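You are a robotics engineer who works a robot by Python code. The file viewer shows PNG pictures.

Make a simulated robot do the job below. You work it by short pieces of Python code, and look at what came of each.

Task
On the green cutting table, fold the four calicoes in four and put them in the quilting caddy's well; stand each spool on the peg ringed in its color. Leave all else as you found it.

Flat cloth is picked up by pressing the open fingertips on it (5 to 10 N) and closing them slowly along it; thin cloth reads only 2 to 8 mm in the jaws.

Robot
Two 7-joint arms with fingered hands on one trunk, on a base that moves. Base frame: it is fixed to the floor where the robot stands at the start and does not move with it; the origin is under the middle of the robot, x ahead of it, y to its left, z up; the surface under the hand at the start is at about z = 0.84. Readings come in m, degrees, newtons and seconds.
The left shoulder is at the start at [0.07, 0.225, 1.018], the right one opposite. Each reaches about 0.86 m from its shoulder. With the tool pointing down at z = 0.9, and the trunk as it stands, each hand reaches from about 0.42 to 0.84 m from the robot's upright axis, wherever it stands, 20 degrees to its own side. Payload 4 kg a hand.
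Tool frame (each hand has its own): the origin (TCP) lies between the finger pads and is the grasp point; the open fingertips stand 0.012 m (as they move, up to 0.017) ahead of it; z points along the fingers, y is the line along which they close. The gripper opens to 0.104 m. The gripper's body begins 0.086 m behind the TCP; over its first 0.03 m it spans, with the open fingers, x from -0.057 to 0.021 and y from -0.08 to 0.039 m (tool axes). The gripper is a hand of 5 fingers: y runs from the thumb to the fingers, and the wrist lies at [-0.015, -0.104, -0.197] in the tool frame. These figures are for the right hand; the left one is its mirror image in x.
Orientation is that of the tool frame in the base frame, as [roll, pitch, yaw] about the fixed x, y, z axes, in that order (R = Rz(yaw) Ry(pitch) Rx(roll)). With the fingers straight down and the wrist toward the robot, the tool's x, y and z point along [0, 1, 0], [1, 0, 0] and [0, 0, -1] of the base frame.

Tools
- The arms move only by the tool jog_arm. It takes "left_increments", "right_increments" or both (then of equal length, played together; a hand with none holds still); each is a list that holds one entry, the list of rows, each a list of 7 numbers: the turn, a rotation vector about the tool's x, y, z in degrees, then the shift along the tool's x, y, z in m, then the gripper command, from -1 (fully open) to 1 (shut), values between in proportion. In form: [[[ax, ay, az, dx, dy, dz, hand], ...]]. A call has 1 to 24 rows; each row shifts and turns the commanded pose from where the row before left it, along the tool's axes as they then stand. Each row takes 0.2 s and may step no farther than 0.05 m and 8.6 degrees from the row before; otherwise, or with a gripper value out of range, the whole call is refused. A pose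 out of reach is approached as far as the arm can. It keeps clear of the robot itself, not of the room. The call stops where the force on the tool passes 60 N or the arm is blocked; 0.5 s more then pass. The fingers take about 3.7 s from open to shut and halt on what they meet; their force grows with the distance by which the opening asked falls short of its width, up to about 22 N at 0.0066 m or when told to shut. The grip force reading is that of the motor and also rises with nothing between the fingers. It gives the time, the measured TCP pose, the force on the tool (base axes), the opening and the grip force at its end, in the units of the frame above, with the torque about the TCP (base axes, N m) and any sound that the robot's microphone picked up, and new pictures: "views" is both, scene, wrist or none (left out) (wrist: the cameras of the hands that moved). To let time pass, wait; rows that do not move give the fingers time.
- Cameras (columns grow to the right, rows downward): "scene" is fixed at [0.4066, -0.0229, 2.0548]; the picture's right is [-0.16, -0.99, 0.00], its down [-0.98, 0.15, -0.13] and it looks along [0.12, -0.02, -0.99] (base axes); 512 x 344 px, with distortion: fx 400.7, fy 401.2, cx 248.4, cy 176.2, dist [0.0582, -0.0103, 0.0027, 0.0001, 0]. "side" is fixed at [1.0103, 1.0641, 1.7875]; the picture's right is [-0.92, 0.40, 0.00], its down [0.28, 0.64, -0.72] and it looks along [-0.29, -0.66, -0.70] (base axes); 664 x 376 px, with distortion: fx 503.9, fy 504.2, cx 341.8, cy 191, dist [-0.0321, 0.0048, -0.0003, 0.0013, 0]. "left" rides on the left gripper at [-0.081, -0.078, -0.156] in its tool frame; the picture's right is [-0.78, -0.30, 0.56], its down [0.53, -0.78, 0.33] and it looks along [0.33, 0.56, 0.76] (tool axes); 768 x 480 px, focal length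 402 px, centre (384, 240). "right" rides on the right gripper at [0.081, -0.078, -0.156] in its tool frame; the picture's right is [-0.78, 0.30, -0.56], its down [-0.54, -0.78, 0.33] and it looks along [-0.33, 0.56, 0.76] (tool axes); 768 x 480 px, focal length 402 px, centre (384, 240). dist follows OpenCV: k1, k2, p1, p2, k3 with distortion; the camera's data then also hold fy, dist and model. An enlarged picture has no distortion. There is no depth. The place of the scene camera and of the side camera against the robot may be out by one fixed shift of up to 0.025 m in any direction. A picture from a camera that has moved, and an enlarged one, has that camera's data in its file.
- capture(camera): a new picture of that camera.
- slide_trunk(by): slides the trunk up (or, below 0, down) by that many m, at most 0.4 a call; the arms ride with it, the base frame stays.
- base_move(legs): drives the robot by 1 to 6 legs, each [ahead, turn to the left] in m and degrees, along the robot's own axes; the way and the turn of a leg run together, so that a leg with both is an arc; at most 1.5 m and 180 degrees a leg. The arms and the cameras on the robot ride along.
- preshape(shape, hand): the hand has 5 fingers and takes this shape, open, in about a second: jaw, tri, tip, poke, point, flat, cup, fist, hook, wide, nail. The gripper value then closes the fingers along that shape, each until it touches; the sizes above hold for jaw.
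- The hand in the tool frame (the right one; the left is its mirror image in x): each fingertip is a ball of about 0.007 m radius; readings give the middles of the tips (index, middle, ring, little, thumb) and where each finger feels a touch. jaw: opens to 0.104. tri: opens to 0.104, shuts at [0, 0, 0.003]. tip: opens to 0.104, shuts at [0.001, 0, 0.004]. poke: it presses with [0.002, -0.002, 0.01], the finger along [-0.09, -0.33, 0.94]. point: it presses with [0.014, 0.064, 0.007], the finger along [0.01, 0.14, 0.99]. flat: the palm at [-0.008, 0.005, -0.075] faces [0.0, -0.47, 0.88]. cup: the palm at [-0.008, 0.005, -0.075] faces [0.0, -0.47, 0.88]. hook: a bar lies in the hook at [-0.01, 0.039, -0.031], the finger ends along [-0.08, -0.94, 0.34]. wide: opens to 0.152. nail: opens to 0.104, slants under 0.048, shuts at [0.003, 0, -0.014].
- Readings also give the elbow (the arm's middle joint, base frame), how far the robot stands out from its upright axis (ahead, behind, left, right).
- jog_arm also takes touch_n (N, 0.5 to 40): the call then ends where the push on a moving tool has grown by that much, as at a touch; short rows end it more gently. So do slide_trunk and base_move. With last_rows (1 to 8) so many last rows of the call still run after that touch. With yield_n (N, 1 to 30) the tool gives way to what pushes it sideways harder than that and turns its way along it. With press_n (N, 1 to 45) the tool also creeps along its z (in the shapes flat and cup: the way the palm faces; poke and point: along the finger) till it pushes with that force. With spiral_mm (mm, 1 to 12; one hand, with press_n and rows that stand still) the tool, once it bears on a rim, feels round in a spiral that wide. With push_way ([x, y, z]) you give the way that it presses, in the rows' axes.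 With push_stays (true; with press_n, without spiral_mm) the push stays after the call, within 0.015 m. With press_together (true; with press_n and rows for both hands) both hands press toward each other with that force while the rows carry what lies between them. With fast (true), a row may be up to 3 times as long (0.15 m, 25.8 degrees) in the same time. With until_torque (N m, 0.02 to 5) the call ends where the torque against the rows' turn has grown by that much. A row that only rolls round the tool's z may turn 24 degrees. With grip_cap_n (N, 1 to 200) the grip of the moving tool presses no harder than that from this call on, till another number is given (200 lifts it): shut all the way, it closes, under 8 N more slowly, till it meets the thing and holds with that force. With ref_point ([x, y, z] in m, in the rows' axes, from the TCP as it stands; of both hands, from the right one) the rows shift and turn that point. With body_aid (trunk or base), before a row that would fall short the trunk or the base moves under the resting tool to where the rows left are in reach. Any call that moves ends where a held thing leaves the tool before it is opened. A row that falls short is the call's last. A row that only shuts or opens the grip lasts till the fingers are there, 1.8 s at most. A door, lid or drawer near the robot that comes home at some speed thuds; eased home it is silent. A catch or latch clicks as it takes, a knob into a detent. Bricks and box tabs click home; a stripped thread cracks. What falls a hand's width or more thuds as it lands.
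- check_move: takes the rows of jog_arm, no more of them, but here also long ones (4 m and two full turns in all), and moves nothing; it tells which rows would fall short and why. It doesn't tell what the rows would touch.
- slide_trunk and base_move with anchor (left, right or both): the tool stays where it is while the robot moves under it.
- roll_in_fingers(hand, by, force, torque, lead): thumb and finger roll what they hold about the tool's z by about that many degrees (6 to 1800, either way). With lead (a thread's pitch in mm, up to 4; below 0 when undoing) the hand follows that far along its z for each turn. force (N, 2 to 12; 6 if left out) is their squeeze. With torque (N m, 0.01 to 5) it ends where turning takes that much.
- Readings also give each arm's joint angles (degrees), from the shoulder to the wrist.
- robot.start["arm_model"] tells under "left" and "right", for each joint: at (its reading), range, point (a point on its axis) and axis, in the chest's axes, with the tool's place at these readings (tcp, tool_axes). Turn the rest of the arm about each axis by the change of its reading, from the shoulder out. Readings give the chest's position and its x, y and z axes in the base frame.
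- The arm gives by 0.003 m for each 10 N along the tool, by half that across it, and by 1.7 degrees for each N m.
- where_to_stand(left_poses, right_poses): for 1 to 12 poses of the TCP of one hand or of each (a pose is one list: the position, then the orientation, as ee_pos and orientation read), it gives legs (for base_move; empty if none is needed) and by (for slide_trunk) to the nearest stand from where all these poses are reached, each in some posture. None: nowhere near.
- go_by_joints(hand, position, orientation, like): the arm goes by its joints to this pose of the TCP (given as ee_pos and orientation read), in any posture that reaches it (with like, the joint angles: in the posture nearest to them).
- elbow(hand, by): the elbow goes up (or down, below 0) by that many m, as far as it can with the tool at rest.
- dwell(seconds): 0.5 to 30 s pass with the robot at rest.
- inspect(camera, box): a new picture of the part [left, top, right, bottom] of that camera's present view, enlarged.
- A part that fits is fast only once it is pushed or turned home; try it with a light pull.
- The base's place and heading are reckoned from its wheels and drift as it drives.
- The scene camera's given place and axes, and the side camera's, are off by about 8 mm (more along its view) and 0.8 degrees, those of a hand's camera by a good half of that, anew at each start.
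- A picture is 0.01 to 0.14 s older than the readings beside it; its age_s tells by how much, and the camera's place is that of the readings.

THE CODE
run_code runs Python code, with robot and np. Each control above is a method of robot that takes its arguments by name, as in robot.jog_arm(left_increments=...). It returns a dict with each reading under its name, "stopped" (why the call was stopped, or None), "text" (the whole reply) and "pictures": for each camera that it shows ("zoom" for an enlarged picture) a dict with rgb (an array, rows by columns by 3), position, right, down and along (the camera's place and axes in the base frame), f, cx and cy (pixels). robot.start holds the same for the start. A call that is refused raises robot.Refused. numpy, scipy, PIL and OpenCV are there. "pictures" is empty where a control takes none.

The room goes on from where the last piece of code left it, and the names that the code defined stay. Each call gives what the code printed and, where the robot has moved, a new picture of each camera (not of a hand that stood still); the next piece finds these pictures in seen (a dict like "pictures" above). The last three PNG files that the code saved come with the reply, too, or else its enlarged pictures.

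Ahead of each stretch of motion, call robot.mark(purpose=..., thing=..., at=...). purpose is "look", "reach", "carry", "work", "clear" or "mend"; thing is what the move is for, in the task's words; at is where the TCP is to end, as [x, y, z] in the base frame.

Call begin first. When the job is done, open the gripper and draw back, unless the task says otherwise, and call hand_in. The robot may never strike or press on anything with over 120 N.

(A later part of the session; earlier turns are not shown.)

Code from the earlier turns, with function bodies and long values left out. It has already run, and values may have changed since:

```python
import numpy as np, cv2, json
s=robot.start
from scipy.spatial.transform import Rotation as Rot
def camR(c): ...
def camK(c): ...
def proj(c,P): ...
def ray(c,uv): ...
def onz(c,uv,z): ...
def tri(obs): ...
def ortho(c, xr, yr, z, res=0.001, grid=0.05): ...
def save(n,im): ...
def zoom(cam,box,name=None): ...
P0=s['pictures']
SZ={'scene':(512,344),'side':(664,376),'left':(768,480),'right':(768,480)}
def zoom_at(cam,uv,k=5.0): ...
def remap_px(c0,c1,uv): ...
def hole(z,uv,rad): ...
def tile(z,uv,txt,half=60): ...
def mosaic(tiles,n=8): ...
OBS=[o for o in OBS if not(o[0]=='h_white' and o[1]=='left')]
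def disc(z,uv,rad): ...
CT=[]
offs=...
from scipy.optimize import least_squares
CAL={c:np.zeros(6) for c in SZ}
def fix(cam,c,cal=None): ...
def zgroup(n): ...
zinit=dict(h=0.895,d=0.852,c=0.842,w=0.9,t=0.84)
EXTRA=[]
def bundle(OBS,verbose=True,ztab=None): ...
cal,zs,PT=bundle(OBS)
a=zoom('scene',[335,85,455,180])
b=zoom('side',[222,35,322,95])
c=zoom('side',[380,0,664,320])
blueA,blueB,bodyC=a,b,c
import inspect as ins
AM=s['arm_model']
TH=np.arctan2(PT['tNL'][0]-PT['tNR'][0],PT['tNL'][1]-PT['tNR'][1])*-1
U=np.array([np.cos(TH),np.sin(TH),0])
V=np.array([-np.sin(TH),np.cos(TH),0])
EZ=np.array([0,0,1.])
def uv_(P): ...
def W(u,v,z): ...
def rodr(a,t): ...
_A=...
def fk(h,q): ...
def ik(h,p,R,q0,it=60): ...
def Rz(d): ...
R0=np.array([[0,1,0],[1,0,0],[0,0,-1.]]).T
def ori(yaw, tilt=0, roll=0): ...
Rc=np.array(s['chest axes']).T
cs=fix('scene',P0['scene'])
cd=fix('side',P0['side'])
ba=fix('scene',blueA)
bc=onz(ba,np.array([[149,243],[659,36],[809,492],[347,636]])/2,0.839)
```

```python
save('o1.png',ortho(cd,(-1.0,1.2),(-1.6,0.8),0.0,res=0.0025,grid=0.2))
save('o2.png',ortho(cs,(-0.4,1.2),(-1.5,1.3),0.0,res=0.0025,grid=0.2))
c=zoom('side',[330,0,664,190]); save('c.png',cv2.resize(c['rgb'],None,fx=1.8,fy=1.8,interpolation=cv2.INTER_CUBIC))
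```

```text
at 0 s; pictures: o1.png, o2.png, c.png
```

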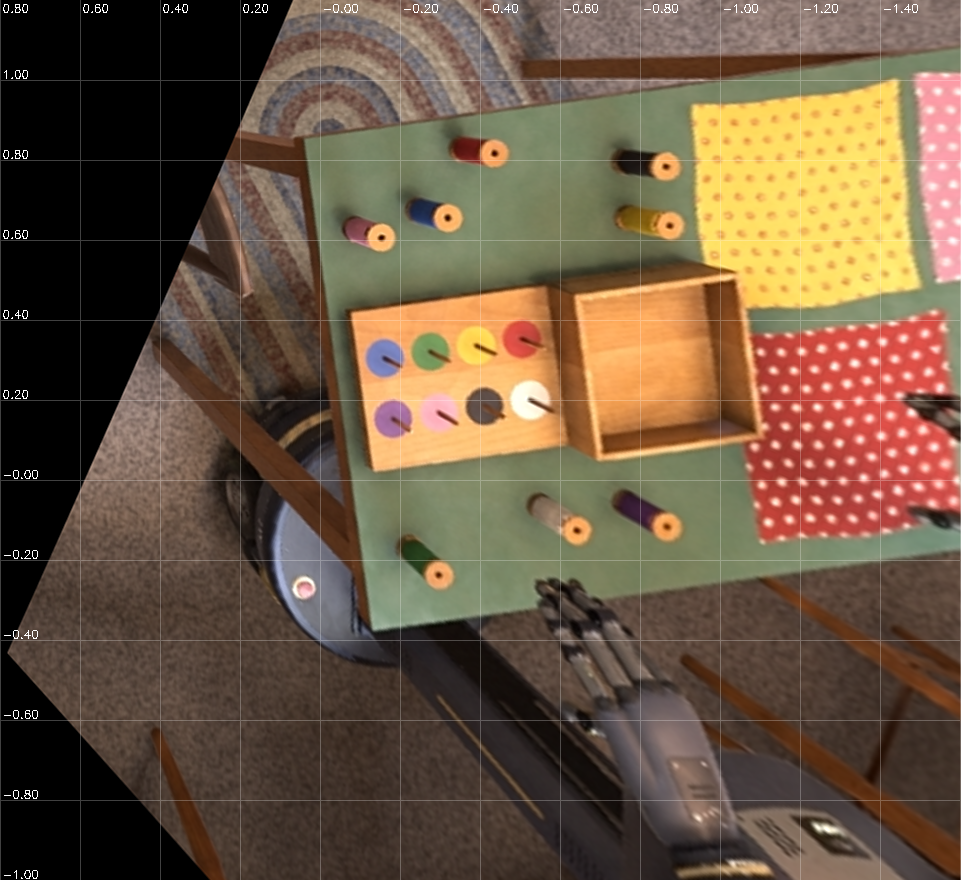

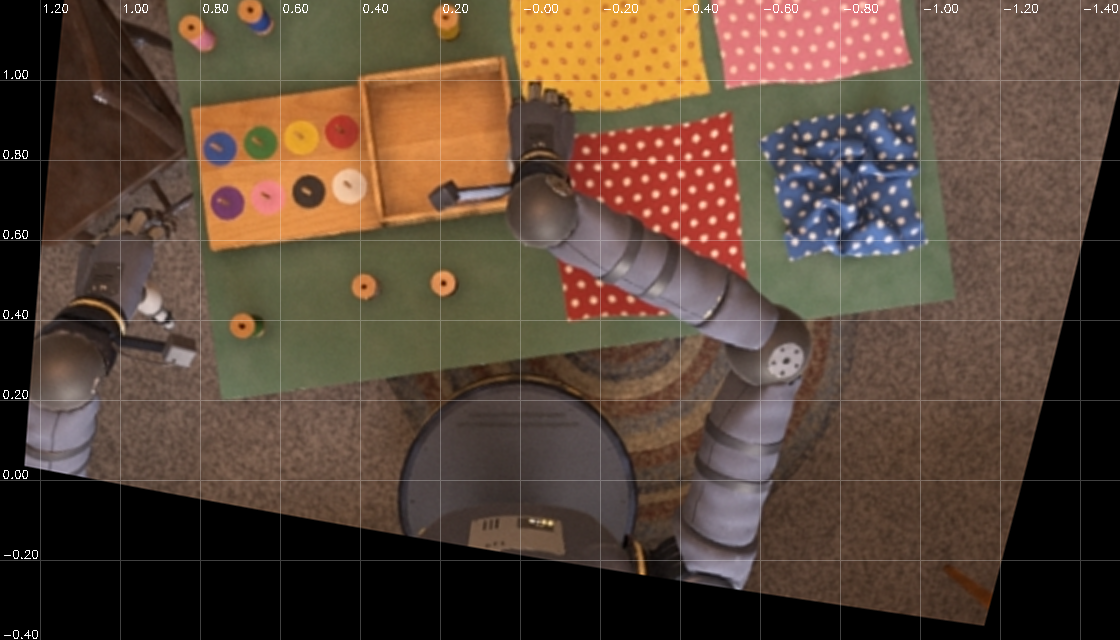

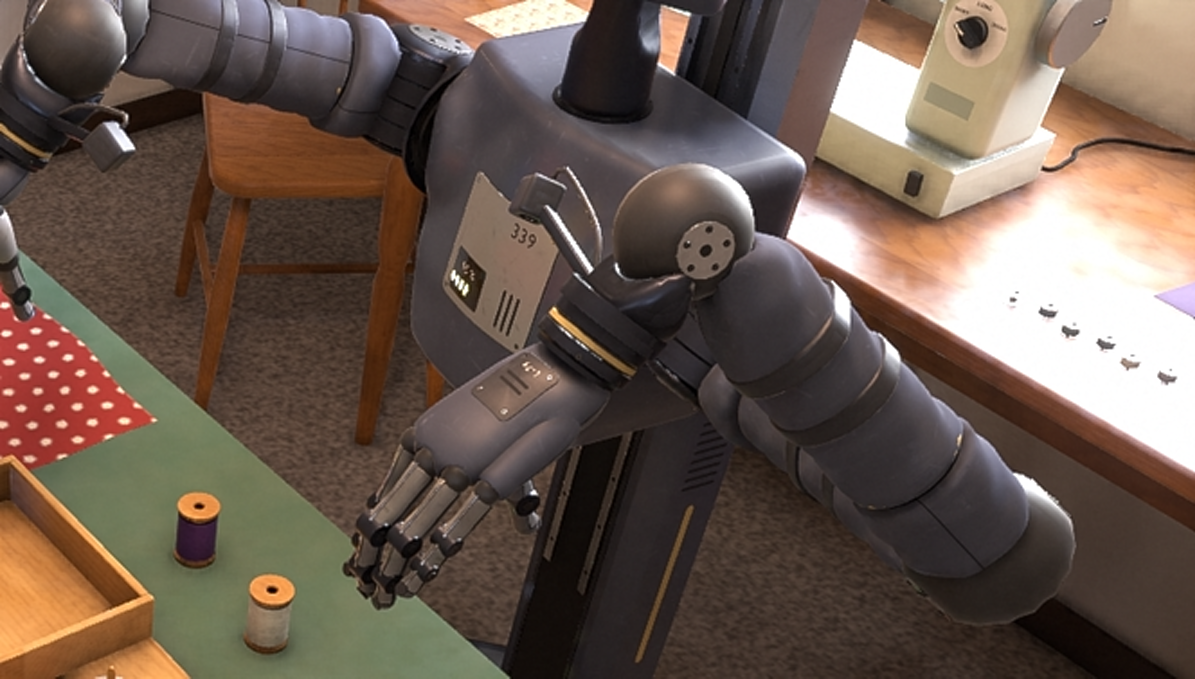

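```python
ST=dict(s)   # latest readings
def upd(r):
    for k,v in r.items():
        if k not in('pictures',): ST[k]=v
    return r
def pose(h):
    return np.array(ST[h+'_ee_pos'],float),Rot.from_euler('xyz',ST[h+'_orientation'],degrees=True).as_matrix()
def gval(w): return float(np.clip(1-2*w/0.104,-1,1))
def rows_from(p0,R0_,way):
    rows=[]; p,R=p0,R0_
    for (p1,R1,g) in way:
        rv=Rot.from_matrix(R.T@R1).as_rotvec(degrees=True); d=R.T@(np.array(p1)-p)
        rows.append([float(x) for x in np.r_[rv,d,g]]); p,R=np.array(p1),R1
    return rows
def rel(stand,p,R):
    # pose as seen from a would-be stand (u,v,heading rel. table), put in front of the present base
    b=W(stand[0],stand[1],0); Rb=Rz(np.degrees(TH)+stand[2]); x,y,hd=ST['robot x, y, heading']
    T=Rz(hd)@Rb.T
    return T@(p-b)+np.array([x,y,0]),T@R
THD=np.degrees(TH)
def O(yaw=0,tilt=0,roll=0): return ori(THD+yaw,tilt,roll)
def chk(way,stand=None,dz=0):
    kw={}
    for h,w in way.items():
        w2=[]
        for p,R in w:
            if stand is not None: p,R=rel(stand,p,R)
            w2.append((p-EZ*dz,R,0.3))
        kw[h+'_increments']=[rows_from(*pose(h),w2)]
    r=robot.check_move(**kw); return r['text']
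S1=(0.05,-0.33,0)
for dz in (0,0.12):
  for uu in (0.05,0.0):
    print(dz,uu,chk({'left':[(W(.5,-.15,.95),O()),(W(.405,-.15,.85),O()),(W(.52,-.15,.95),O(0,-10)),(W(.64,-.15,.86),O(0,-25))],
           'right':[(W(.5,-.38,.95),O()),(W(.405,-.38,.85),O()),(W(.52,-.38,.95),O(0,-10)),(W(.64,-.38,.86),O(0,-25))]},(uu,-0.33,0),dz))
```

```text
0 0.05 left hand would fall short: row 2, 3 (row 2: joint 4 at its end (1 is at the shoulder); short by 0.057 m and 0.0 degrees; another posture of the arm reaches the last pose; with body_aid the robot looks for a place from which the rows are in reach)
left fingertips at the last pose, as now bent (base frame): [[0.646, 0.175, 0.831], [0.646, 0.192, 0.83], [0.649, 0.209, 0.833], [0.654, 0.224, 0.851], [0.54, 0.181, 0.881]]
right fingertips at the last pose, as now bent (base frame): [[0.646, -0.043, 0.831], [0.646, -0.06, 0.83], [0.648, -0.077, 0.833], [0.654, -0.092, 0.851], [0.54, -0.049, 0.882]]
0 0.0 every row is in reach
left fingertips at the last pose, as now bent (base frame): [[0.696, 0.175, 0.831], [0.696, 0.192, 0.83], [0.699, 0.209, 0.833], [0.704, 0.224, 0.851], [0.59, 0.181, 0.881]]
right fingertips at the last pose, as now bent (base frame): [[0.696, -0.043, 0.831], [0.696, -0.06, 0.83], [0.698, -0.077, 0.833], [0.704, -0.092, 0.851], [0.59, -0.049, 0.882]]
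0.12 0.05 left hand would fall short: row 2, 3 (row 2: joint 4 at its end (1 is at the shoulder); short by 0.065 m and 0.0 degrees; another posture of the arm reaches the last pose; with body_aid the robot looks for a place from which the rows are in reach)
left fingertips at the last pose, as now bent (base frame): [[0.646, 0.175, 0.711], [0.646, 0.192, 0.71], [0.649, 0.209, 0.713], [0.654, 0.224, 0.731], [0.54, 0.181, 0.761]]
right fingertips at the last pose, as now bent (base frame): [[0.646, -0.043, 0.711], [0.646, -0.06, 0.71], [0.648, -0.077, 0.713], [0.654, -0.092, 0.731], [0.54, -0.049, 0.762]]
0.12 0.0 every row is in reach
left fingertips at the last pose, as now bent (base frame): [[0.696, 0.175, 0.711], [0.696, 0.192, 0.71], [0.699, 0.209, 0.713], [0.704, 0.224, 0.731], [0.59, 0.181, 0.761]]
right fingertips at the last pose, as now bent (base frame): [[0.696, -0.043, 0.711], [0.696, -0.06, 0.71], [0.698, -0.077, 0.713], [0.704, -0.092, 0.731], [0.59, -0.049, 0.762]]
at 0 s; pictures: scene, side
```

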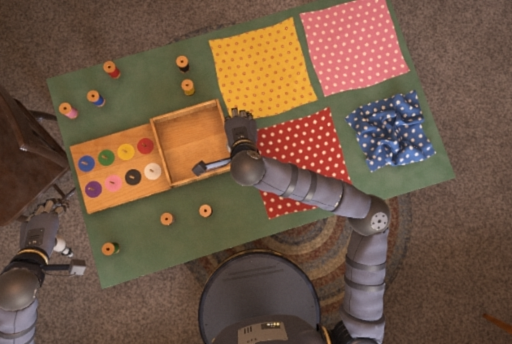

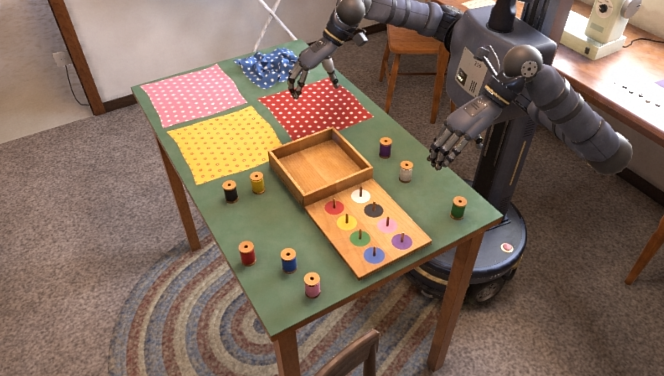

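```python
S1=(-0.02,-0.33,0)
b=W(S1[0],S1[1],0); x,y,hd=ST['robot x, y, heading']
ang=np.degrees(np.arctan2(b[1]-y,b[0]-x)); dist=np.hypot(b[1]-y,b[0]-x)
robot.mark(purpose='reach',thing='red calico',at=[float(a) for a in W(0.405,-0.38,0.85)])
r=upd(robot.base_move(legs=[[0,float(ang-hd)],[float(dist),0],[0,float(THD-ang)]]))
print(r['text'])
```

```text
clock: 10.0
left_ee_pos: [0.4095, 0.1264, 1.0873]
left_orientation: [-180.0, -0.1, 97.7]
left_contact_force: [-0.3, -1.2, -0.1]
left_ft_torque: [0.13, 0.0, 0.05]
left_width: 0.1036
left_grip_force: 0.1
left_shape: jaw
left_fingertips: [[-0.0063, 0.0577, 0.0031], [0.0106, 0.0588, 0.0043], [0.0282, 0.0603, 0.0], [0.0428, 0.0568, -0.0194], [0.0001, -0.059, 0.0022]]
left_joint angles: [125.1, 76.8, -80.3, 102.8, 91.2, -97.8, 26.0]
left_elbow: [0.088, 0.216, 1.075]
right_ee_pos: [0.6234, -0.2718, 1.0316]
right_orientation: [179.9, 0.1, 97.5]
right_contact_force: [0.1, 0.0, 0.8]
right_ft_torque: [-0.08, 0.07, -0.05]
right_width: 0.1036
right_grip_force: 0.1
right_shape: jaw
right_fingertips: [[0.0061, 0.0579, 0.0031], [-0.0112, 0.059, 0.0043], [-0.0281, 0.0592, 0.0], [-0.043, 0.0579, -0.0191], [-0.0003, -0.0589, 0.0026]]
right_joint angles: [108.3, 14.9, -79.3, 78.3, -108.9, 91.8, -118.5]
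right_elbow: [0.428, -0.578, 1.123]
trunk travel left (down, up): [-0.513, 0.427]
robot x, y, heading: [0.0163, -0.3376, 7.8]
stands out: [0.69, 0.27, 0.61, 0.36]
chest position: [0.0162, -0.3403, 1.0218]
chest axes: [[0.9911, 0.1333, 0.0], [-0.1333, 0.9911, 0.0005], [0.0, -0.0005, 1.0]]
at 10 s; pictures: scene, right, left, side
```

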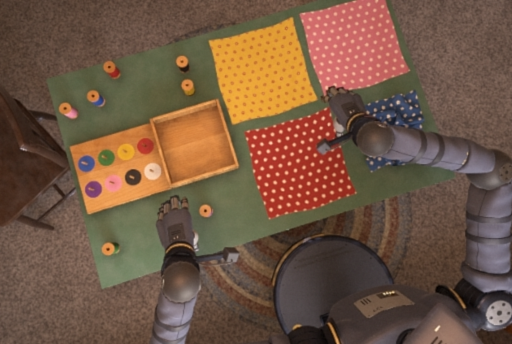

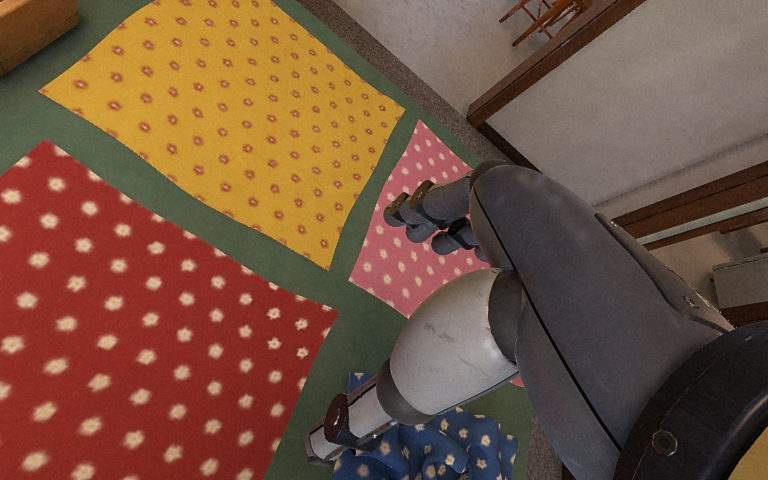

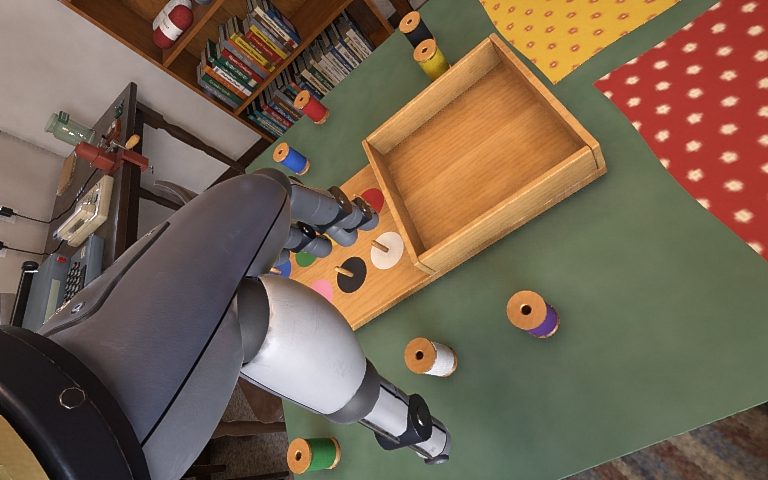

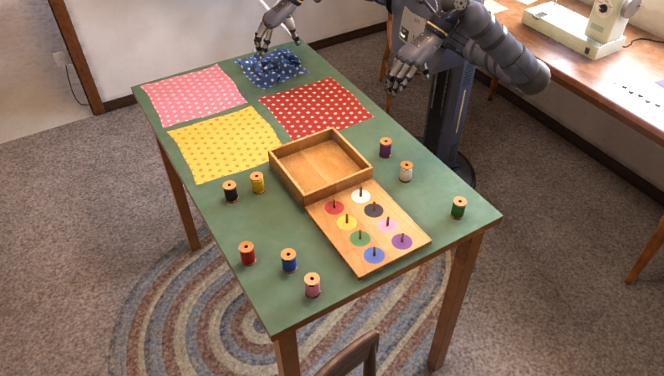

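```python
def notgreen(rgb):
    lab=cv2.cvtColor(cv2.GaussianBlur(rgb,(0,0),0.8),cv2.COLOR_RGB2LAB).astype(float)
    a=lab[...,1]-128; b=lab[...,2]-128
    return ~((a<-1.5)&(b<27)&(b>-3))
def corner(z,u,outdir,rad=45):
    m=notgreen(z['rgb']); yy,xx=np.mgrid[:m.shape[0],:m.shape[1]]
    o=np.array(outdir)/np.linalg.norm(outdir)
    m=(m&(np.hypot(xx-u[0],yy-u[1])<rad)).astype(np.uint8); m=cv2.morphologyEx(m,cv2.MORPH_OPEN,np.ones((2,2),np.uint8))
    n,l,st,ce=cv2.connectedComponentsWithStats(m)
    ids=[i for i in range(1,n) if st[i,4]>30]
    i=min(ids,key=lambda i:np.linalg.norm(ce[i]-(u-o*rad*0.5)))
    ys,xs=np.nonzero(l==i); k=np.argmax(xs*o[0]+ys*o[1]); return np.array([xs[k],ys[k]])+o*0.7
STAND=1; ODO={0:np.zeros(3),1:np.zeros(3)}; ODOC={0:np.zeros(3),1:np.r_[ST['robot x, y, heading'][:2],0]}
def odoT(st,o=None):
    o=ODO[st] if o is None else o; R=Rz(np.degrees(o[2])); c=ODOC[st]
    return R,c-R@c+np.array([o[0],o[1],0])
def fix(cam,c,cal=None,odo=None):
    p=CAL[cam] if cal is None else cal
    R=camR(c); d=dict(c)
    Rn=Rot.from_rotvec(p[:3]).as_matrix()@R; pos=np.array(c['position'])+R.T@p[3:]
    if cam in('left','right'):
        st=c.get('stand',0); Ro,to=odoT(st,None if odo is None else odo[st]); Rn=Rn@Ro.T; pos=Ro@pos+to
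    d['right'],d['down'],d['along']=Rn; d['position']=pos
    return d
def zoom(cam,box,name=None):
    z=robot.inspect(camera=cam,box=[int(round(b)) for b in box])['pictures']['zoom']; z['stand']=STAND
    if name: save(name,z['rgb'])
    return z
def cap(cam):
    z=robot.capture(camera=cam)['pictures'][cam]; z['stand']=STAND; return z
def bundle(OBS,verbose=True,ztab=None):
    names=sorted(set(o[0] for o in OBS)); groups=sorted(set(zgroup(n) for n in names)); cams=list(SZ); sts=[k for k in ODO if k>0]
    x0=[np.concatenate([CAL[c] for c in cams])]+[ODO[k] for k in sts]; n0=24+3*len(sts)
    x0.append([zinit.get(g,0.85) for g in groups])
    for n in names:
        o=[o for o in OBS if o[0]==n][-1]; x0.append(onz(fix(o[1],o[2]),o[3],zinit.get(zgroup(n),0.85))[0,:2])
    x0=np.concatenate(x0)
    def unpack(x):
        cal={c:x[6*i:6*i+6] for i,c in enumerate(cams)}; odo={0:np.zeros(3)}; odo.update({k:x[24+3*i:27+3*i] for i,k in enumerate(sts)})
        zs=dict(zip(groups,x[n0:n0+len(groups)]))
        xy=x[n0+len(groups):].reshape(-1,2); return cal,odo,zs,{n:np.r_[xy[i],zs[zgroup(n)]] for i,n in enumerate(names)}
    def res(x,raw=False):
        cal,odo,zs,pt=unpack(x); r=[]
        for n,cam,z,uv in OBS:
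            c=fix(cam,z,cal[cam],odo); e=(proj(c,pt[n])[0]-uv)/c['f']*((pt[n]-c['position'])@c['along'])
            r.append(e if raw else e/(0.0005 if n[1]=='_' else 0.001))
        if raw: return r
        for c in cams:
            sg=(np.radians(0.6),0.015) if c in('scene','side') else (np.radians(0.35),0.003)
            r.append(cal[c][:3]/sg[0]); r.append(cal[c][3:]/sg[1])
        for k in sts: r.append(odo[k]/0.03)
        if 'c' in zs and 't' in zs: r.append([(zs['c']-zs['t']-0.0015)/0.001])
        r.append([(zs['t']-0.84)/0.005] if ztab is None else [(zs['t']-ztab)/0.0007])
        for f in EXTRA: r.append(f(cal,zs,pt))
        return np.concatenate(r)
    sol=least_squares(res,x0,loss='soft_l1',x_scale=0.01,max_nfev=25)
    cal,odo,zs,pt=unpack(sol.x)
    if verbose:
        for c in cams: print(c,np.degrees(cal[c][:3]),cal[c][3:])
        print({k:(v[:2],np.degrees(v[2])) for k,v in odo.items()}); print({k:round(float(v),4) for k,v in zs.items()})
        rr=res(sol.x,True); print('rms mm',1000*np.sqrt(np.mean(np.square(rr))))
        for o,e in zip(OBS,rr):
            if np.linalg.norm(e)>0.0018: print(o[0],o[1],o[2].get('stand',0),e*1000)
    CAL.update(cal); ODO.update(odo); PT.update(pt)
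    return zs
zinit.update(h=0.8885,d=0.854,c=0.839,w=0.894,t=0.837)
OBS=[o for o in OBS if not(o[0]=='pNR' and o[1]=='side')]
cen={'r':W(0.52,-0.267,0.839),'y':W(0.827,-0.246,0.839),'p':W(0.828,-0.543,0.839)}
tiles=[];NEW=[]
for k in seen: seen[k]['stand']=1
P1=dict(seen)
for cam,d in {'right':dict(yNL=(39,92),rFL=(46,139),yNR=(329,270),rFR=(340,311),pNL=(348,281),yFR=(405,109),pFL=(419,119)),'left':dict(yNL=(555,83),rFL=(593,84)),'scene':dict(rNR=(356,194),rFL=(246,131),yNL=(231,124)),'side':dict(rNR=(337,78))}.items():
    for nm,uv in d.items():
        z=zoom_at(cam,uv,3 if cam in('left','right') else 5); u=remap_px(P1[cam],z,uv)
        zf=fix(cam,z); P=onz(zf,u,0.839)[0]; o=u-proj(zf,P+0.1*(cen[nm[0]]-P))[0]
        h=corner(z,u,o); NEW.append((nm,cam,z,h)); tiles.append(tile(z,h,cam+nm))
for nm,uv in dict(purple=(526,310),white=(419,354),green=(301,456),blue=(281,151),red=(301,99),yellow=(424,50),black=(409,22)).items():
    z=zoom_at('left',uv,3); h=hole(z,remap_px(P1['left'],z,uv),35 if nm in('purple','white','green') else 20); NEW.append(('h_'+nm,'left',z,h)); tiles.append(tile(z,h,nm))
for nm,uv in dict(white=(387,250),black=(351,274)).items():
    z=zoom_at('left',uv,3); h,e=disc(z,remap_px(P1['left'],z,uv),52); NEW.append(('d_'+nm,'left',z,h)); tiles.append(tile(z,h,nm))
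save('m.png',mosaic(tiles))
zs=bundle(OBS+NEW)
```

```text
scene [ 0.5212 -0.3766 -0.4611] [-0.0186  0.0173  0.0123]
side [ 0.0453 -0.4181  0.1026] [0.0003 0.0179 0.0029]
left [ 0.0919  0.11   -0.0211] [-0.0001 -0.0015 -0.0023]
right [0.0432 0.2657 0.072 ] [-0.0004 -0.0004  0.    ]
{0: (array([0., 0.]), np.float64(0.0)), 1: (array([0.0006, 0.0058]), np.float64(-0.33704329421933393))}
{'c': 0.8383, 'd': 0.8541, 'h': 0.8885, 't': 0.8368, 'w': 0.8938}
rms mm 0.39987296351452506
rNR side 1 [-2.0457 -2.2436]
at 10 s; pictures: m.png
```

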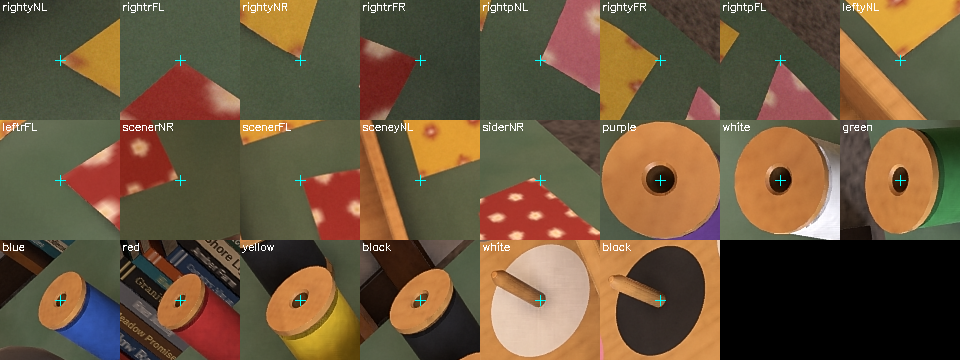

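```python
OBS+= [o for o in NEW if not(o[0]=='rNR' and o[1]=='side')]
zs=bundle(OBS,False)
def pose(h):
    p=np.array(ST[h+'_ee_pos'],float); R=Rot.from_euler('xyz',ST[h+'_orientation'],degrees=True).as_matrix()
    Ro,to=odoT(STAND); return Ro@p+to,Ro@R
def toodo(p):
    Ro,to=odoT(STAND); return [round(float(a),4) for a in Ro.T@(np.array(p)-to)]
def tortho(c,ur,vr,z=0.8385,res=0.0005,grid=0.05):
    us=np.arange(ur[1],ur[0],-res); vs=np.arange(vr[1],vr[0],-res)
    X,Y=np.meshgrid(us,vs,indexing='ij')
    P=X.reshape(-1,1)*U+Y.reshape(-1,1)*V+EZ*z
    uv=proj(c,P); dep=(P-c['position'])@np.array(c['along']); uv[dep<0.01]=-100
    im=np.ascontiguousarray(cv2.remap(c['rgb'],uv[:,0].reshape(X.shape).astype(np.float32),uv[:,1].reshape(X.shape).astype(np.float32),cv2.INTER_CUBIC))
    if grid:
        ov=im.copy(); gu=np.arange(np.ceil(ur[0]/grid)*grid,ur[1],grid); gv=np.arange(np.ceil(vr[0]/grid)*grid,vr[1],grid)
        for x in gu: r=int(round((ur[1]-x)/res)); cv2.line(ov,(0,r),(im.shape[1],r),(255,255,255),1)
        for y in gv: cc=int(round((vr[1]-y)/res)); cv2.line(ov,(cc,0),(cc,im.shape[0]),(255,255,255),1)
        im=cv2.addWeighted(im,0.75,ov,0.25,0)
        for x in gu: cv2.putText(im,'%.2f'%x,(2,int(round((ur[1]-x)/res))-2),0,0.4,(255,255,255),1)
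        for y in gv: cv2.putText(im,'%.2f'%y,(int(round((vr[1]-y)/res))+2,12),0,0.4,(255,255,255),1)
    return im
def look(cam,ur,vr,zr=(0.837,0.85)):
    # enlarged, corrected picture of a table region
    c0=fix(cam,cap(cam)); P=[W(u,v,z) for u in ur for v in vr for z in zr]; q=proj(c0,P); Wd,H=SZ[cam]
    lo=np.maximum(q.min(0),0); hi=np.minimum(q.max(0),[Wd,H])
    return fix(cam,zoom(cam,[lo[0],lo[1],hi[0],hi[1]]))
def top(ur,vr,name='t.png',z=0.8385,cam='scene',res=0.0005):
    c=look(cam,ur,vr); im=tortho(c,ur,vr,z,res); save(name,im); return c
c=top((0.33,0.72),(-0.46,-0.04))
for n in('rNL','rNR','rFL','rFR'): print(n,uv_(PT[n]))
def info():
    for h in('left','right'):
        p,R=pose(h); print(h,'uvz',np.r_[uv_(p),p[2]],'F',ST[h+'_contact_force'],'w',ST[h+'_width'],'g',ST[h+'_grip_force'],'q',ST[h+'_joint angles'],'elbow z',ST[h+'_elbow'][2])
    print('stopped',ST['stopped'],'clock',ST['clock'])
info()
```

```text
rNL [ 0.382  -0.1247]
rNR [ 0.3773 -0.4001]
rFL [ 0.6585 -0.1319]
rFR [ 0.6555 -0.4078]
left uvz [0.4267 0.072  1.0873] F [-0.3, -1.2, -0.1] w 0.1036 g 0.1 q [125.1, 76.8, -80.3, 102.8, 91.2, -97.8, 26.0] elbow z 1.075
right uvz [ 0.5817 -0.3526  1.0316] F [0.1, 0.0, 0.8] w 0.1036 g 0.1 q [108.3, 14.9, -79.3, 78.3, -108.9, 91.8, -118.5] elbow z 1.123
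stopped None clock 10.0
at 10 s; pictures: t.png
```

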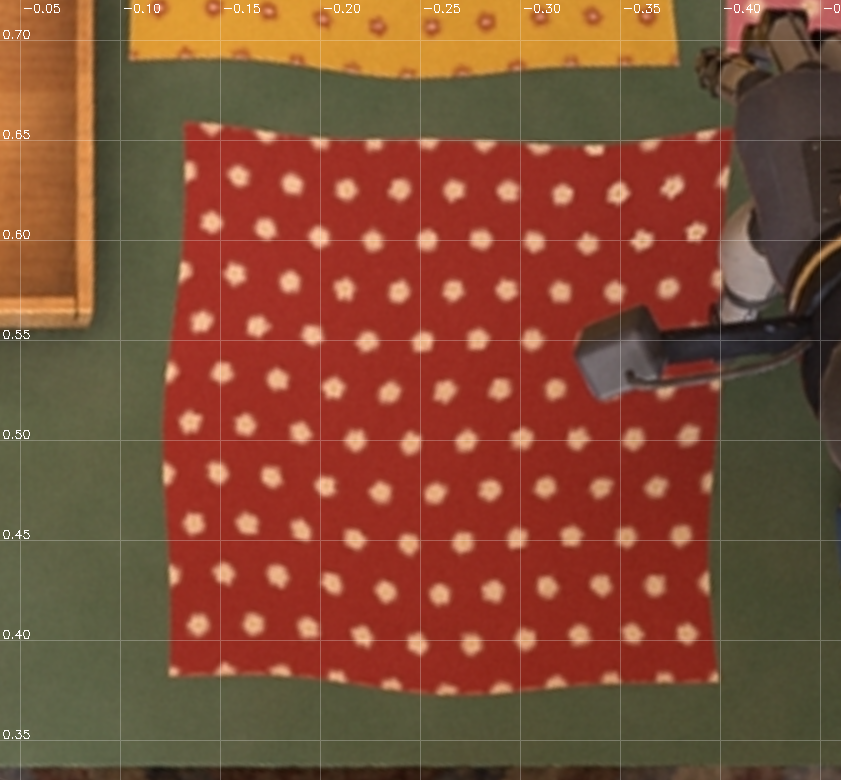

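```python
from scipy.interpolate import PchipInterpolator
from scipy.spatial.transform import Slerp
from math import comb
def ease(n,a=0.25):
    t=(np.arange(n)+0.5)/n; v=np.minimum(1,np.minimum(t,1-t)/a+0.15); c=np.cumsum(v); return c/c[-1]
def bez(ctrl,n,a=0.25):
    ctrl=np.array(ctrl,float); t=np.linspace(0,1,400); m=len(ctrl)-1
    B=sum(comb(m,i)*(t**i*(1-t)**(m-i))[:,None]*ctrl[i] for i in range(m+1))
    L=np.r_[0,np.cumsum(np.linalg.norm(np.diff(B,axis=0),axis=1))]+t*1e-9; e=ease(n,a)
    return np.stack([np.interp(e*L[-1],L,B[:,k]) for k in range(3)],1),e
def slerp(Ra,Rb,t): return Slerp([0,1],Rot.from_matrix([Ra,Rb]))(np.clip(t,0,1)).as_matrix()
def curve(h,ctrl,R1,w,n,rot_by=0.85,start=None,a=0.25):
    p0,R0_=pose(h) if start is None else start
    P,e=bez([p0]+list(ctrl),n,a); Rs=slerp(R0_,R1,(np.arange(n)+1)/n/rot_by)
    g=[gval(x) for x in (w if np.ndim(w) else [w]*n)]
    return [(P[i],Rs[i],g[i]) for i in range(n)]
def mk(ways):
    return {h+'_increments':[rows_from(*pose(h),w)] for h,w in ways.items()}
def check(**ways):
    kw=mk(ways)
    for k,v in kw.items():
        a=np.array(v[0]); print(k,len(a),'max step',np.linalg.norm(a[:,3:6],axis=1).max().round(4),np.linalg.norm(a[:,:3],axis=1).max().round(2))
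    t=robot.check_move(**kw)['text']; t='\n'.join(l for l in t.split('\n') if 'fingertips at' not in l); print(t); return 'every row is in reach' in t
def go(ways,**kw):
    r=upd(robot.jog_arm(**mk(ways),**kw))
    if r['stopped']: print('STOPPED',r['stopped'])
    for l in r['text'].split('\n'):
        if not l.startswith(('left_','right_','clock','trunk travel','robot x','stands out','chest')): print('  >',l)
    return r
def mark(purpose,thing,p): robot.mark(purpose=purpose,thing=thing,at=toodo(p))
gl=W(0.409,-0.152,0.864); gr=W(0.405,-0.373,0.864)
wl=curve('left',[gl+EZ*0.16,gl],O(),0.03,15); wr=curve('right',[gr+EZ*0.12,gr],O(),0.03,15)
if check(left=wl,right=wr):
    mark('reach','red calico',gr)
    r=go(dict(left=wl,right=wr)); info(); print(r['left_fingertips'],r['right_fingertips'])
```

```text
left_increments 15 max step 0.0279 0.04
right_increments 15 max step 0.0215 0.06
every row is in reach
  > left joints allow a turn about the tool's z of: [240.0, -120.0]
  > right joints allow a turn about the tool's z of: [300.0, -70.0]
left uvz [ 0.4094 -0.151   0.8629] F [-0.6, -2.3, -0.6] w 0.0293 g 0.2 q [103.6, 59.6, -95.6, 138.3, 62.4, -82.6, 81.6] elbow z 1.058
right uvz [ 0.4047 -0.3726  0.8631] F [1.7, 1.5, 2.6] w 0.029 g 0.0 q [96.2, 27.4, -87.6, 128.3, -118.9, 96.9, -81.7] elbow z 1.05
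stopped None clock 14.0
[[-0.0069, 0.0224, 0.0048], [0.0108, 0.0217, 0.0031], [0.0265, 0.0231, -0.0001], [0.0426, 0.0253, -0.0122], [0.0004, -0.0234, 0.0028]] [[0.0067, 0.0222, 0.0047], [-0.0106, 0.0218, 0.0032], [-0.0272, 0.0219, 0.0], [-0.0416, 0.025, -0.0126], [-0.0006, -0.0228, 0.0027]]
at 14 s; pictures: scene, right, left, side
```

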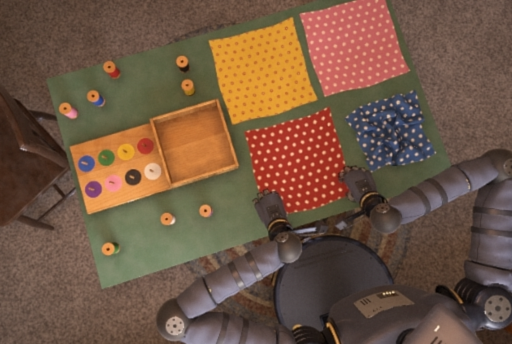

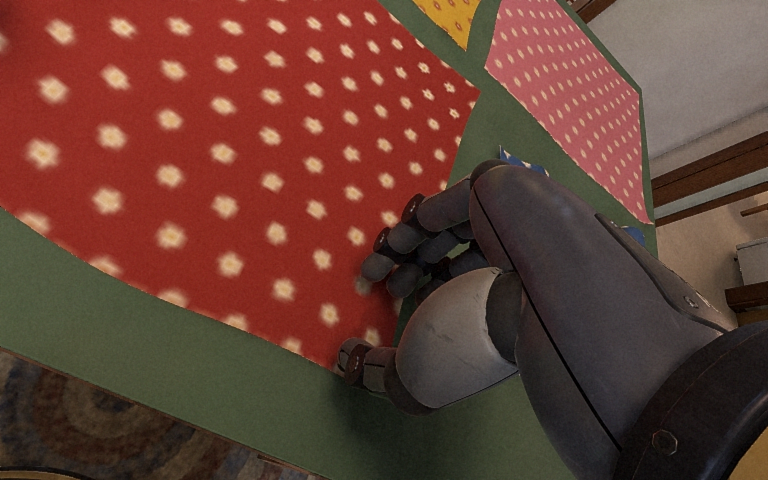

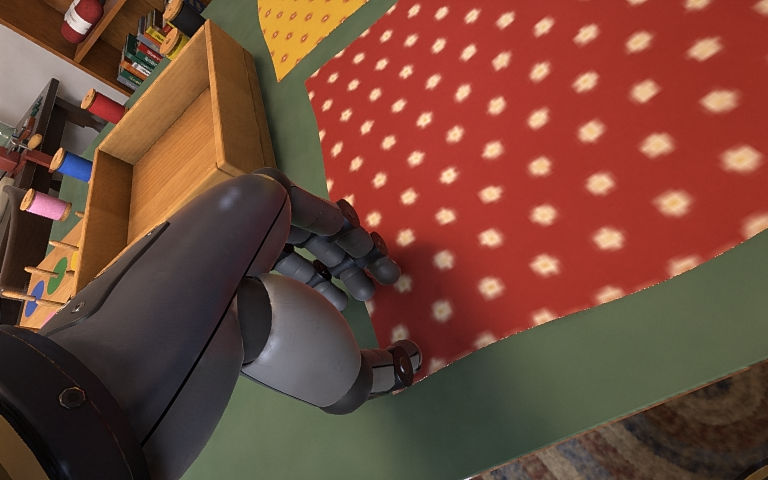

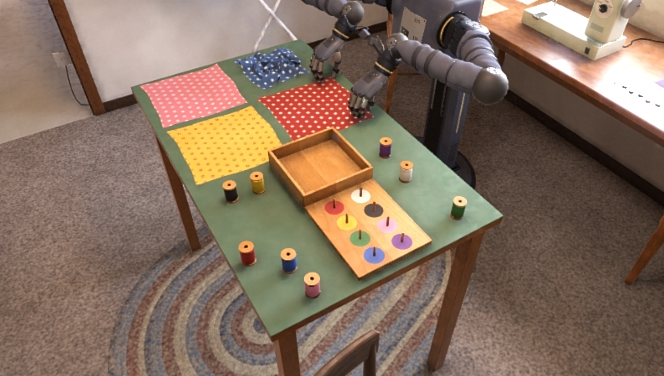

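```python
def to(h,p,R,w,n):
    p0,R0_=pose(h); Rs=slerp(R0_,R,(np.arange(n)+1)/n); ws=w if np.ndim(w) else [w]*n
    return [(p0+(np.array(p)-p0)*(i+1)/n,Rs[i],gval(ws[i])) for i in range(n)]
def still(hs,ws,dz=0.0,**kw):
    k={h+'_increments':[[[0,0,0,0,0,float(dz),gval(w)] for w in ws]] for h in hs}
    r=upd(robot.jog_arm(**k,**kw))
    if r['stopped']: print('STOPPED',r['stopped'])
    for l in r['text'].split('\n'):
        if not l.startswith(('left_','right_','clock','trunk travel','robot x','stands out','chest')) and 'joints allow' not in l: print('  >',l)
    return r
B=('left','right')
mark('reach','red calico',W(0.405,-0.373,0.85))
r=go(dict(left=to('left',W(0.409,-0.152,0.853),O(0,2),0.03,2),right=to('right',W(0.405,-0.373,0.853),O(0,2),0.03,2))); info()
r=still(B,[0.03]*4,press_n=8); info()
print(r['text'])
```

```text
> left joints allow a turn about the tool's z of: [240.0, -90.0]
  > right joints allow a turn about the tool's z of: [290.0, -70.0]
left uvz [ 0.4093 -0.1526  0.8535] F [-0.4, -1.8, 0.5] w 0.0293 g 0.0 q [101.8, 60.0, -96.5, 139.8, 58.1, -81.8, 83.6] elbow z 1.052
right uvz [ 0.4054 -0.3732  0.8534] F [1.6, -0.1, 0.6] w 0.029 g 0.0 q [95.3, 27.4, -89.6, 129.9, -123.1, 96.7, -80.3] elbow z 1.045
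stopped None clock 14.9
left uvz [ 0.4089 -0.1529  0.8528] F [0.1, -2.0, 8.4] w 0.029 g 0.1 q [101.5, 60.0, -96.5, 139.6, 57.9, -81.6, 83.5] elbow z 1.051
right uvz [ 0.405  -0.3722  0.853 ] F [1.8, 0.4, 9.2] w 0.0286 g 0.0 q [95.2, 27.2, -89.7, 129.7, -123.3, 96.6, -80.2] elbow z 1.045
stopped None clock 16.3
clock: 16.3
left_ee_pos: [0.4239, -0.0988, 0.8528]
left_orientation: [178.2, 0.4, 98.2]
left_contact_force: [0.1, -2.0, 8.4]
left_mean force: [-0.11, -1.43, 6.64]
left_ft_torque: [0.39, 0.19, -0.04]
left_width: 0.029
left_grip_force: 0.1
left_shape: jaw
left_fingertips: [[-0.0069, 0.0224, 0.0048], [0.0108, 0.0217, 0.0031], [0.0265, 0.0231, -0.0001], [0.0426, 0.0253, -0.0122], [0.0001, -0.0221, 0.004]]
left_touch: [-, -, -, -, [-0.0037, -0.0259, 0.0124]]
left_joint angles: [101.5, 60.0, -96.5, 139.6, 57.9, -81.6, 83.5]
left_elbow: [0.196, 0.19, 1.051]
right_ee_pos: [0.4513, -0.3164, 0.853]
right_orientation: [177.8, -0.2, 98.4]
right_contact_force: [1.8, 0.4, 9.2]
right_mean force: [1.43, 0.25, 7.14]
right_ft_torque: [0.03, 0.5, -0.02]
right_width: 0.0286
right_grip_force: 0.0
right_shape: jaw
right_fingertips: [[0.0067, 0.0222, 0.0047], [-0.0106, 0.0218, 0.0032], [-0.0272, 0.0219, 0.0], [-0.0416, 0.025, -0.0126], [-0.0001, -0.0228, 0.0035]]
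right_touch: [-, -, -, -, [0.0027, -0.0257, 0.0112]]
right_joint angles: [95.2, 27.2, -89.7, 129.7, -123.3, 96.6, -80.2]
right_elbow: [0.432, -0.645, 1.045]
left joints allow a turn about the tool's z of: [240.0, -90.0]
right joints allow a turn about the tool's z of: [290.0, -70.0]
trunk travel left (down, up): [-0.513, 0.427]
robot x, y, heading: [0.0162, -0.3376, 7.8]
stands out: [0.5, 0.27, 0.57, 0.42]
chest position: [0.0149, -0.3405, 1.0212]
chest axes: [[0.9911, 0.1332, 0.0014], [-0.1332, 0.9911, 0.0005], [-0.0014, -0.0007, 1.0]]
at 16 s; pictures: scene, right, left, side
```

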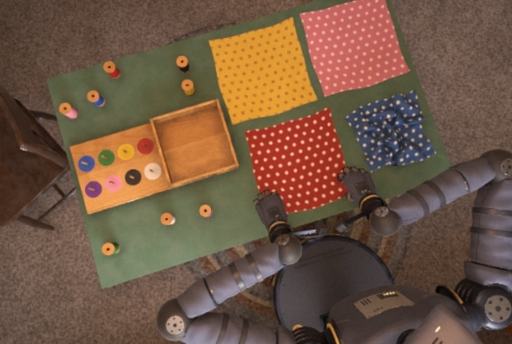

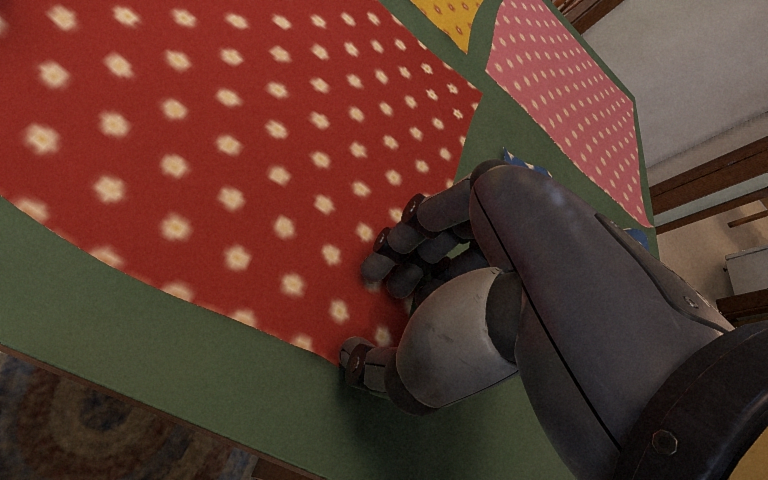

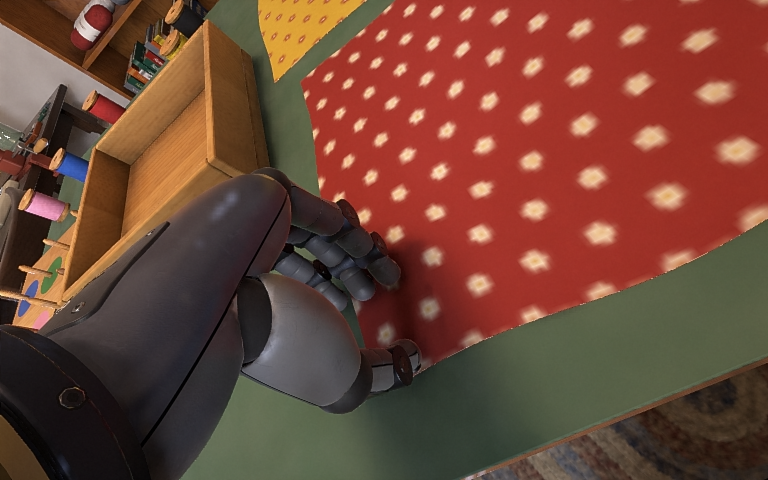

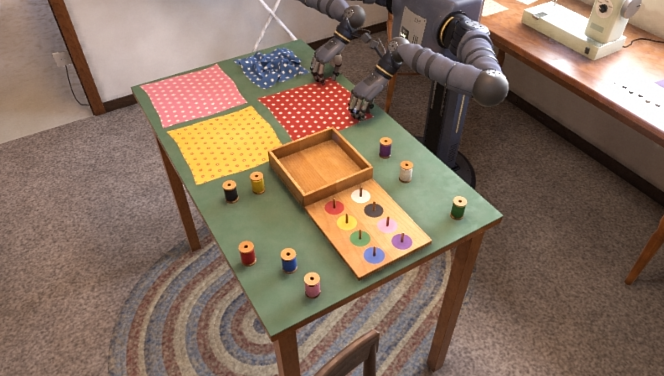

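```python
def raw(rows,**kw):
    r=upd(robot.jog_arm(**{h+'_increments':[[[float(x) for x in row] for row in v]] for h,v in rows.items()},**kw))
    if r['stopped']: print('STOPPED',r['stopped'])
    for l in r['text'].split('\n'):
        if (not l.startswith(('left_','right_','clock','trunk travel','robot x','stands out','chest')) and 'joints allow' not in l) or '_touch' in l: print('  >',l)
    return r
def go(ways,**kw): return raw({h:rows_from(*pose(h),w) for h,w in ways.items()},**kw)
g=gval(0.03)
rows=[[1.75,0,0,0,0,0,g]]*2+[[0,0,0,0,0,0,g]]
r=raw(dict(left=rows,right=rows),press_n=8); info()
rows=[[0,0,0,0,0,0,gval(w)] for w in (0.026,0.022,0.018,0.014,0.009,0.004,0,0)]
r=raw(dict(left=rows,right=rows),press_n=8); info()
print(r['left_fingertips'],r['right_fingertips'])
a=zoom('left',[280,200,560,420]); b=zoom('right',[210,200,490,420]); save('a.png',a['rgb']); save('b.png',b['rgb'])
```

```text
left uvz [ 0.4099 -0.1529  0.8524] F [-0.6, -0.1, 6.4] w 0.0284 g 0.1 q [101.8, 59.4, -96.0, 137.6, 61.6, -81.7, 81.8] elbow z 1.053
right uvz [ 0.406  -0.3725  0.8521] F [3.5, 1.3, 6.6] w 0.0308 g 6.4 q [95.0, 27.4, -88.7, 127.6, -119.8, 95.8, -82.4] elbow z 1.044
stopped None clock 17.4
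STOPPED stopped in row 6 (right hand): the held thing left the tool; the commanded pose is now the measured one
  > stopped in row 6 (right hand): the held thing left the tool; the commanded pose is now the measured one
left uvz [ 0.4103 -0.1523  0.8512] F [0.8, -2.1, -0.7] w 0.0073 g 16.5 q [101.5, 59.4, -95.9, 137.7, 61.2, -81.7, 81.8] elbow z 1.052
right uvz [ 0.4058 -0.3727  0.8519] F [1.0, 1.3, 4.3] w 0.0048 g 17.6 q [95.0, 27.5, -88.7, 127.8, -119.9, 95.8, -82.3] elbow z 1.044
stopped stopped in row 6 (right hand): the held thing left the tool; the commanded pose is now the measured one clock 20.0
[[-0.0059, 0.0078, 0.0025], [0.0107, 0.0069, 0.0021], [0.0268, 0.0074, 0.0001], [0.0416, 0.0082, -0.0124], [0.0, -0.0001, -0.0006]] [[0.0063, 0.0093, 0.0039], [-0.0107, 0.009, 0.0032], [-0.0265, 0.0087, 0.0011], [-0.0427, 0.0113, -0.0118], [0.001, -0.0078, 0.0026]]
at 20 s; pictures: scene, right, left, side, a.png, b.png
```

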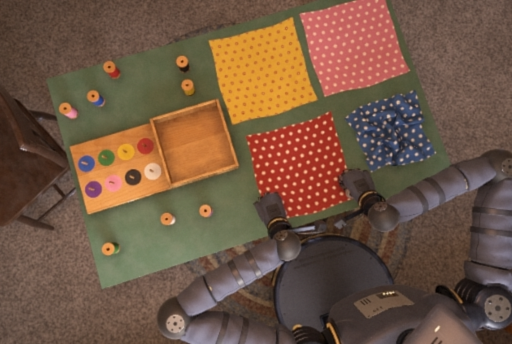

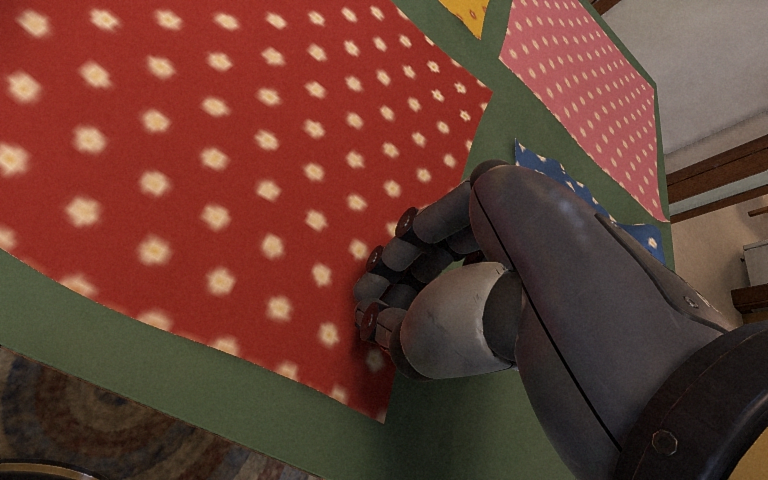

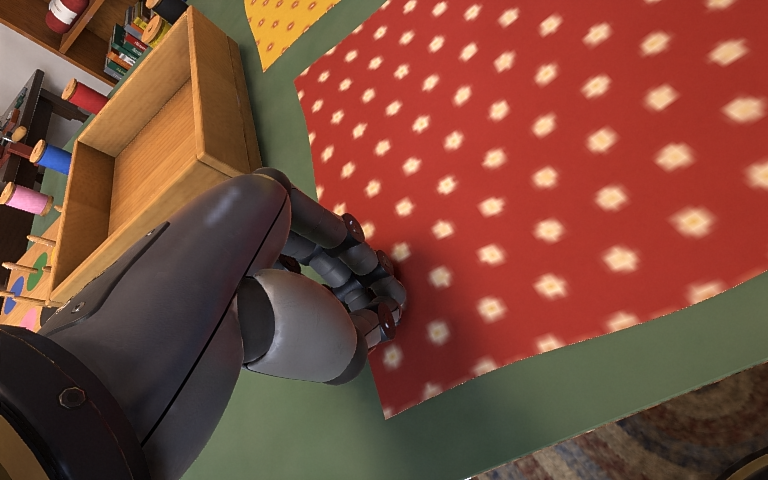

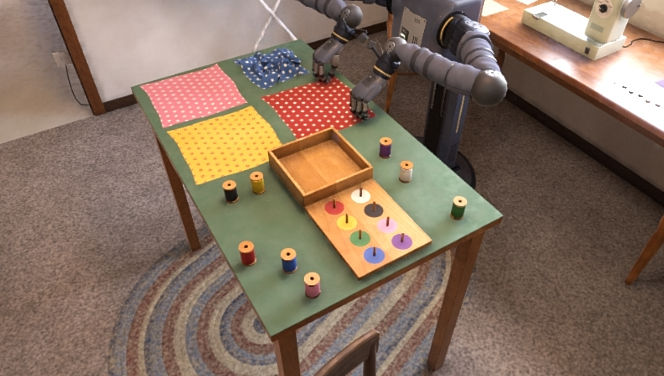

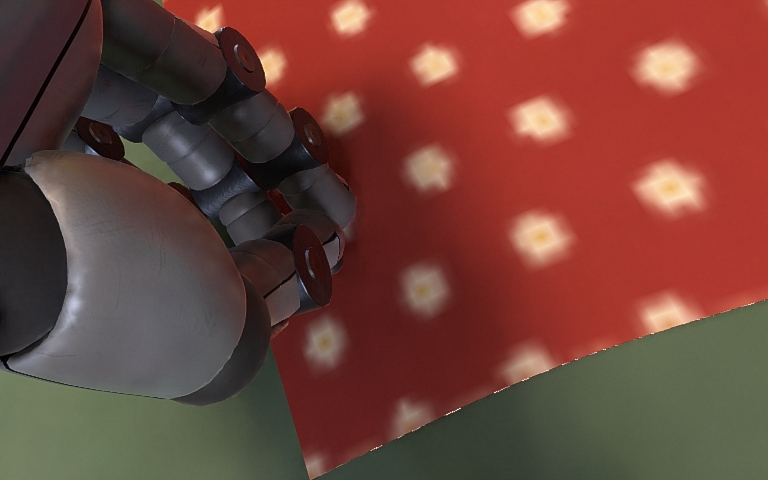

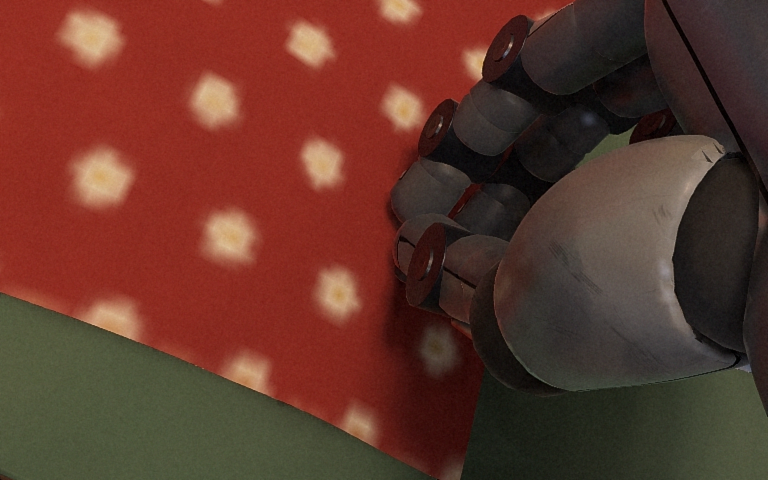

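```python
print(r['text'])
a=zoom('left',[340,260,468,340]); b=zoom('right',[310,265,438,345]); save('a.png',a['rgb']); save('b.png',b['rgb'])
c=look('side',(0.35,0.47),(-0.42,-0.10),(0.837,0.9)); save('c.png',cv2.resize(c['rgb'],None,fx=1.6,fy=1.6,interpolation=cv2.INTER_CUBIC))
```

```text
clock: 20.0
left_ee_pos: [0.4252, -0.098, 0.8512]
left_orientation: [-179.2, 0.3, 98.3]
left_contact_force: [0.8, -2.1, -0.7]
left_mean force: [0.4, 0.11, 6.61]
left_ft_torque: [0.43, -0.13, 0.16]
left_width: 0.0073
left_grip_force: 16.5
left_shape: jaw
left_fingertips: [[-0.0059, 0.0078, 0.0025], [0.0107, 0.0069, 0.0021], [0.0268, 0.0074, 0.0001], [0.0416, 0.0082, -0.0124], [0.0, -0.0001, -0.0006]]
left_joint angles: [101.5, 59.4, -95.9, 137.7, 61.2, -81.7, 81.8]
left_elbow: [0.199, 0.188, 1.052]
right_ee_pos: [0.4522, -0.3168, 0.8519]
right_orientation: [-179.0, 0.0, 98.3]
right_contact_force: [1.0, 1.3, 4.3]
right_mean force: [2.5, 1.47, 6.9]
right_ft_torque: [-0.03, 0.18, -0.16]
right_width: 0.0048
right_grip_force: 17.6
right_shape: jaw
right_fingertips: [[0.0063, 0.0093, 0.0039], [-0.0107, 0.009, 0.0032], [-0.0265, 0.0087, 0.0011], [-0.0427, 0.0113, -0.0118], [0.001, -0.0078, 0.0026]]
right_joint angles: [95.0, 27.5, -88.7, 127.8, -119.9, 95.8, -82.3]
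right_elbow: [0.431, -0.647, 1.044]
left joints allow a turn about the tool's z of: [240.0, -120.0]
right joints allow a turn about the tool's z of: [300.0, -60.0]
trunk travel left (down, up): [-0.512, 0.428]
robot x, y, heading: [0.0162, -0.3376, 7.8]
stands out: [0.49, 0.27, 0.56, 0.42]
chest position: [0.0157, -0.3401, 1.021]
chest axes: [[0.9911, 0.1333, 0.0005], [-0.1333, 0.9911, 0.0001], [-0.0005, -0.0002, 1.0]]
stopped in row 6 (right hand): the held thing left the tool; the commanded pose is now the measured one
at 20 s; pictures: a.png, b.png, c.png
```

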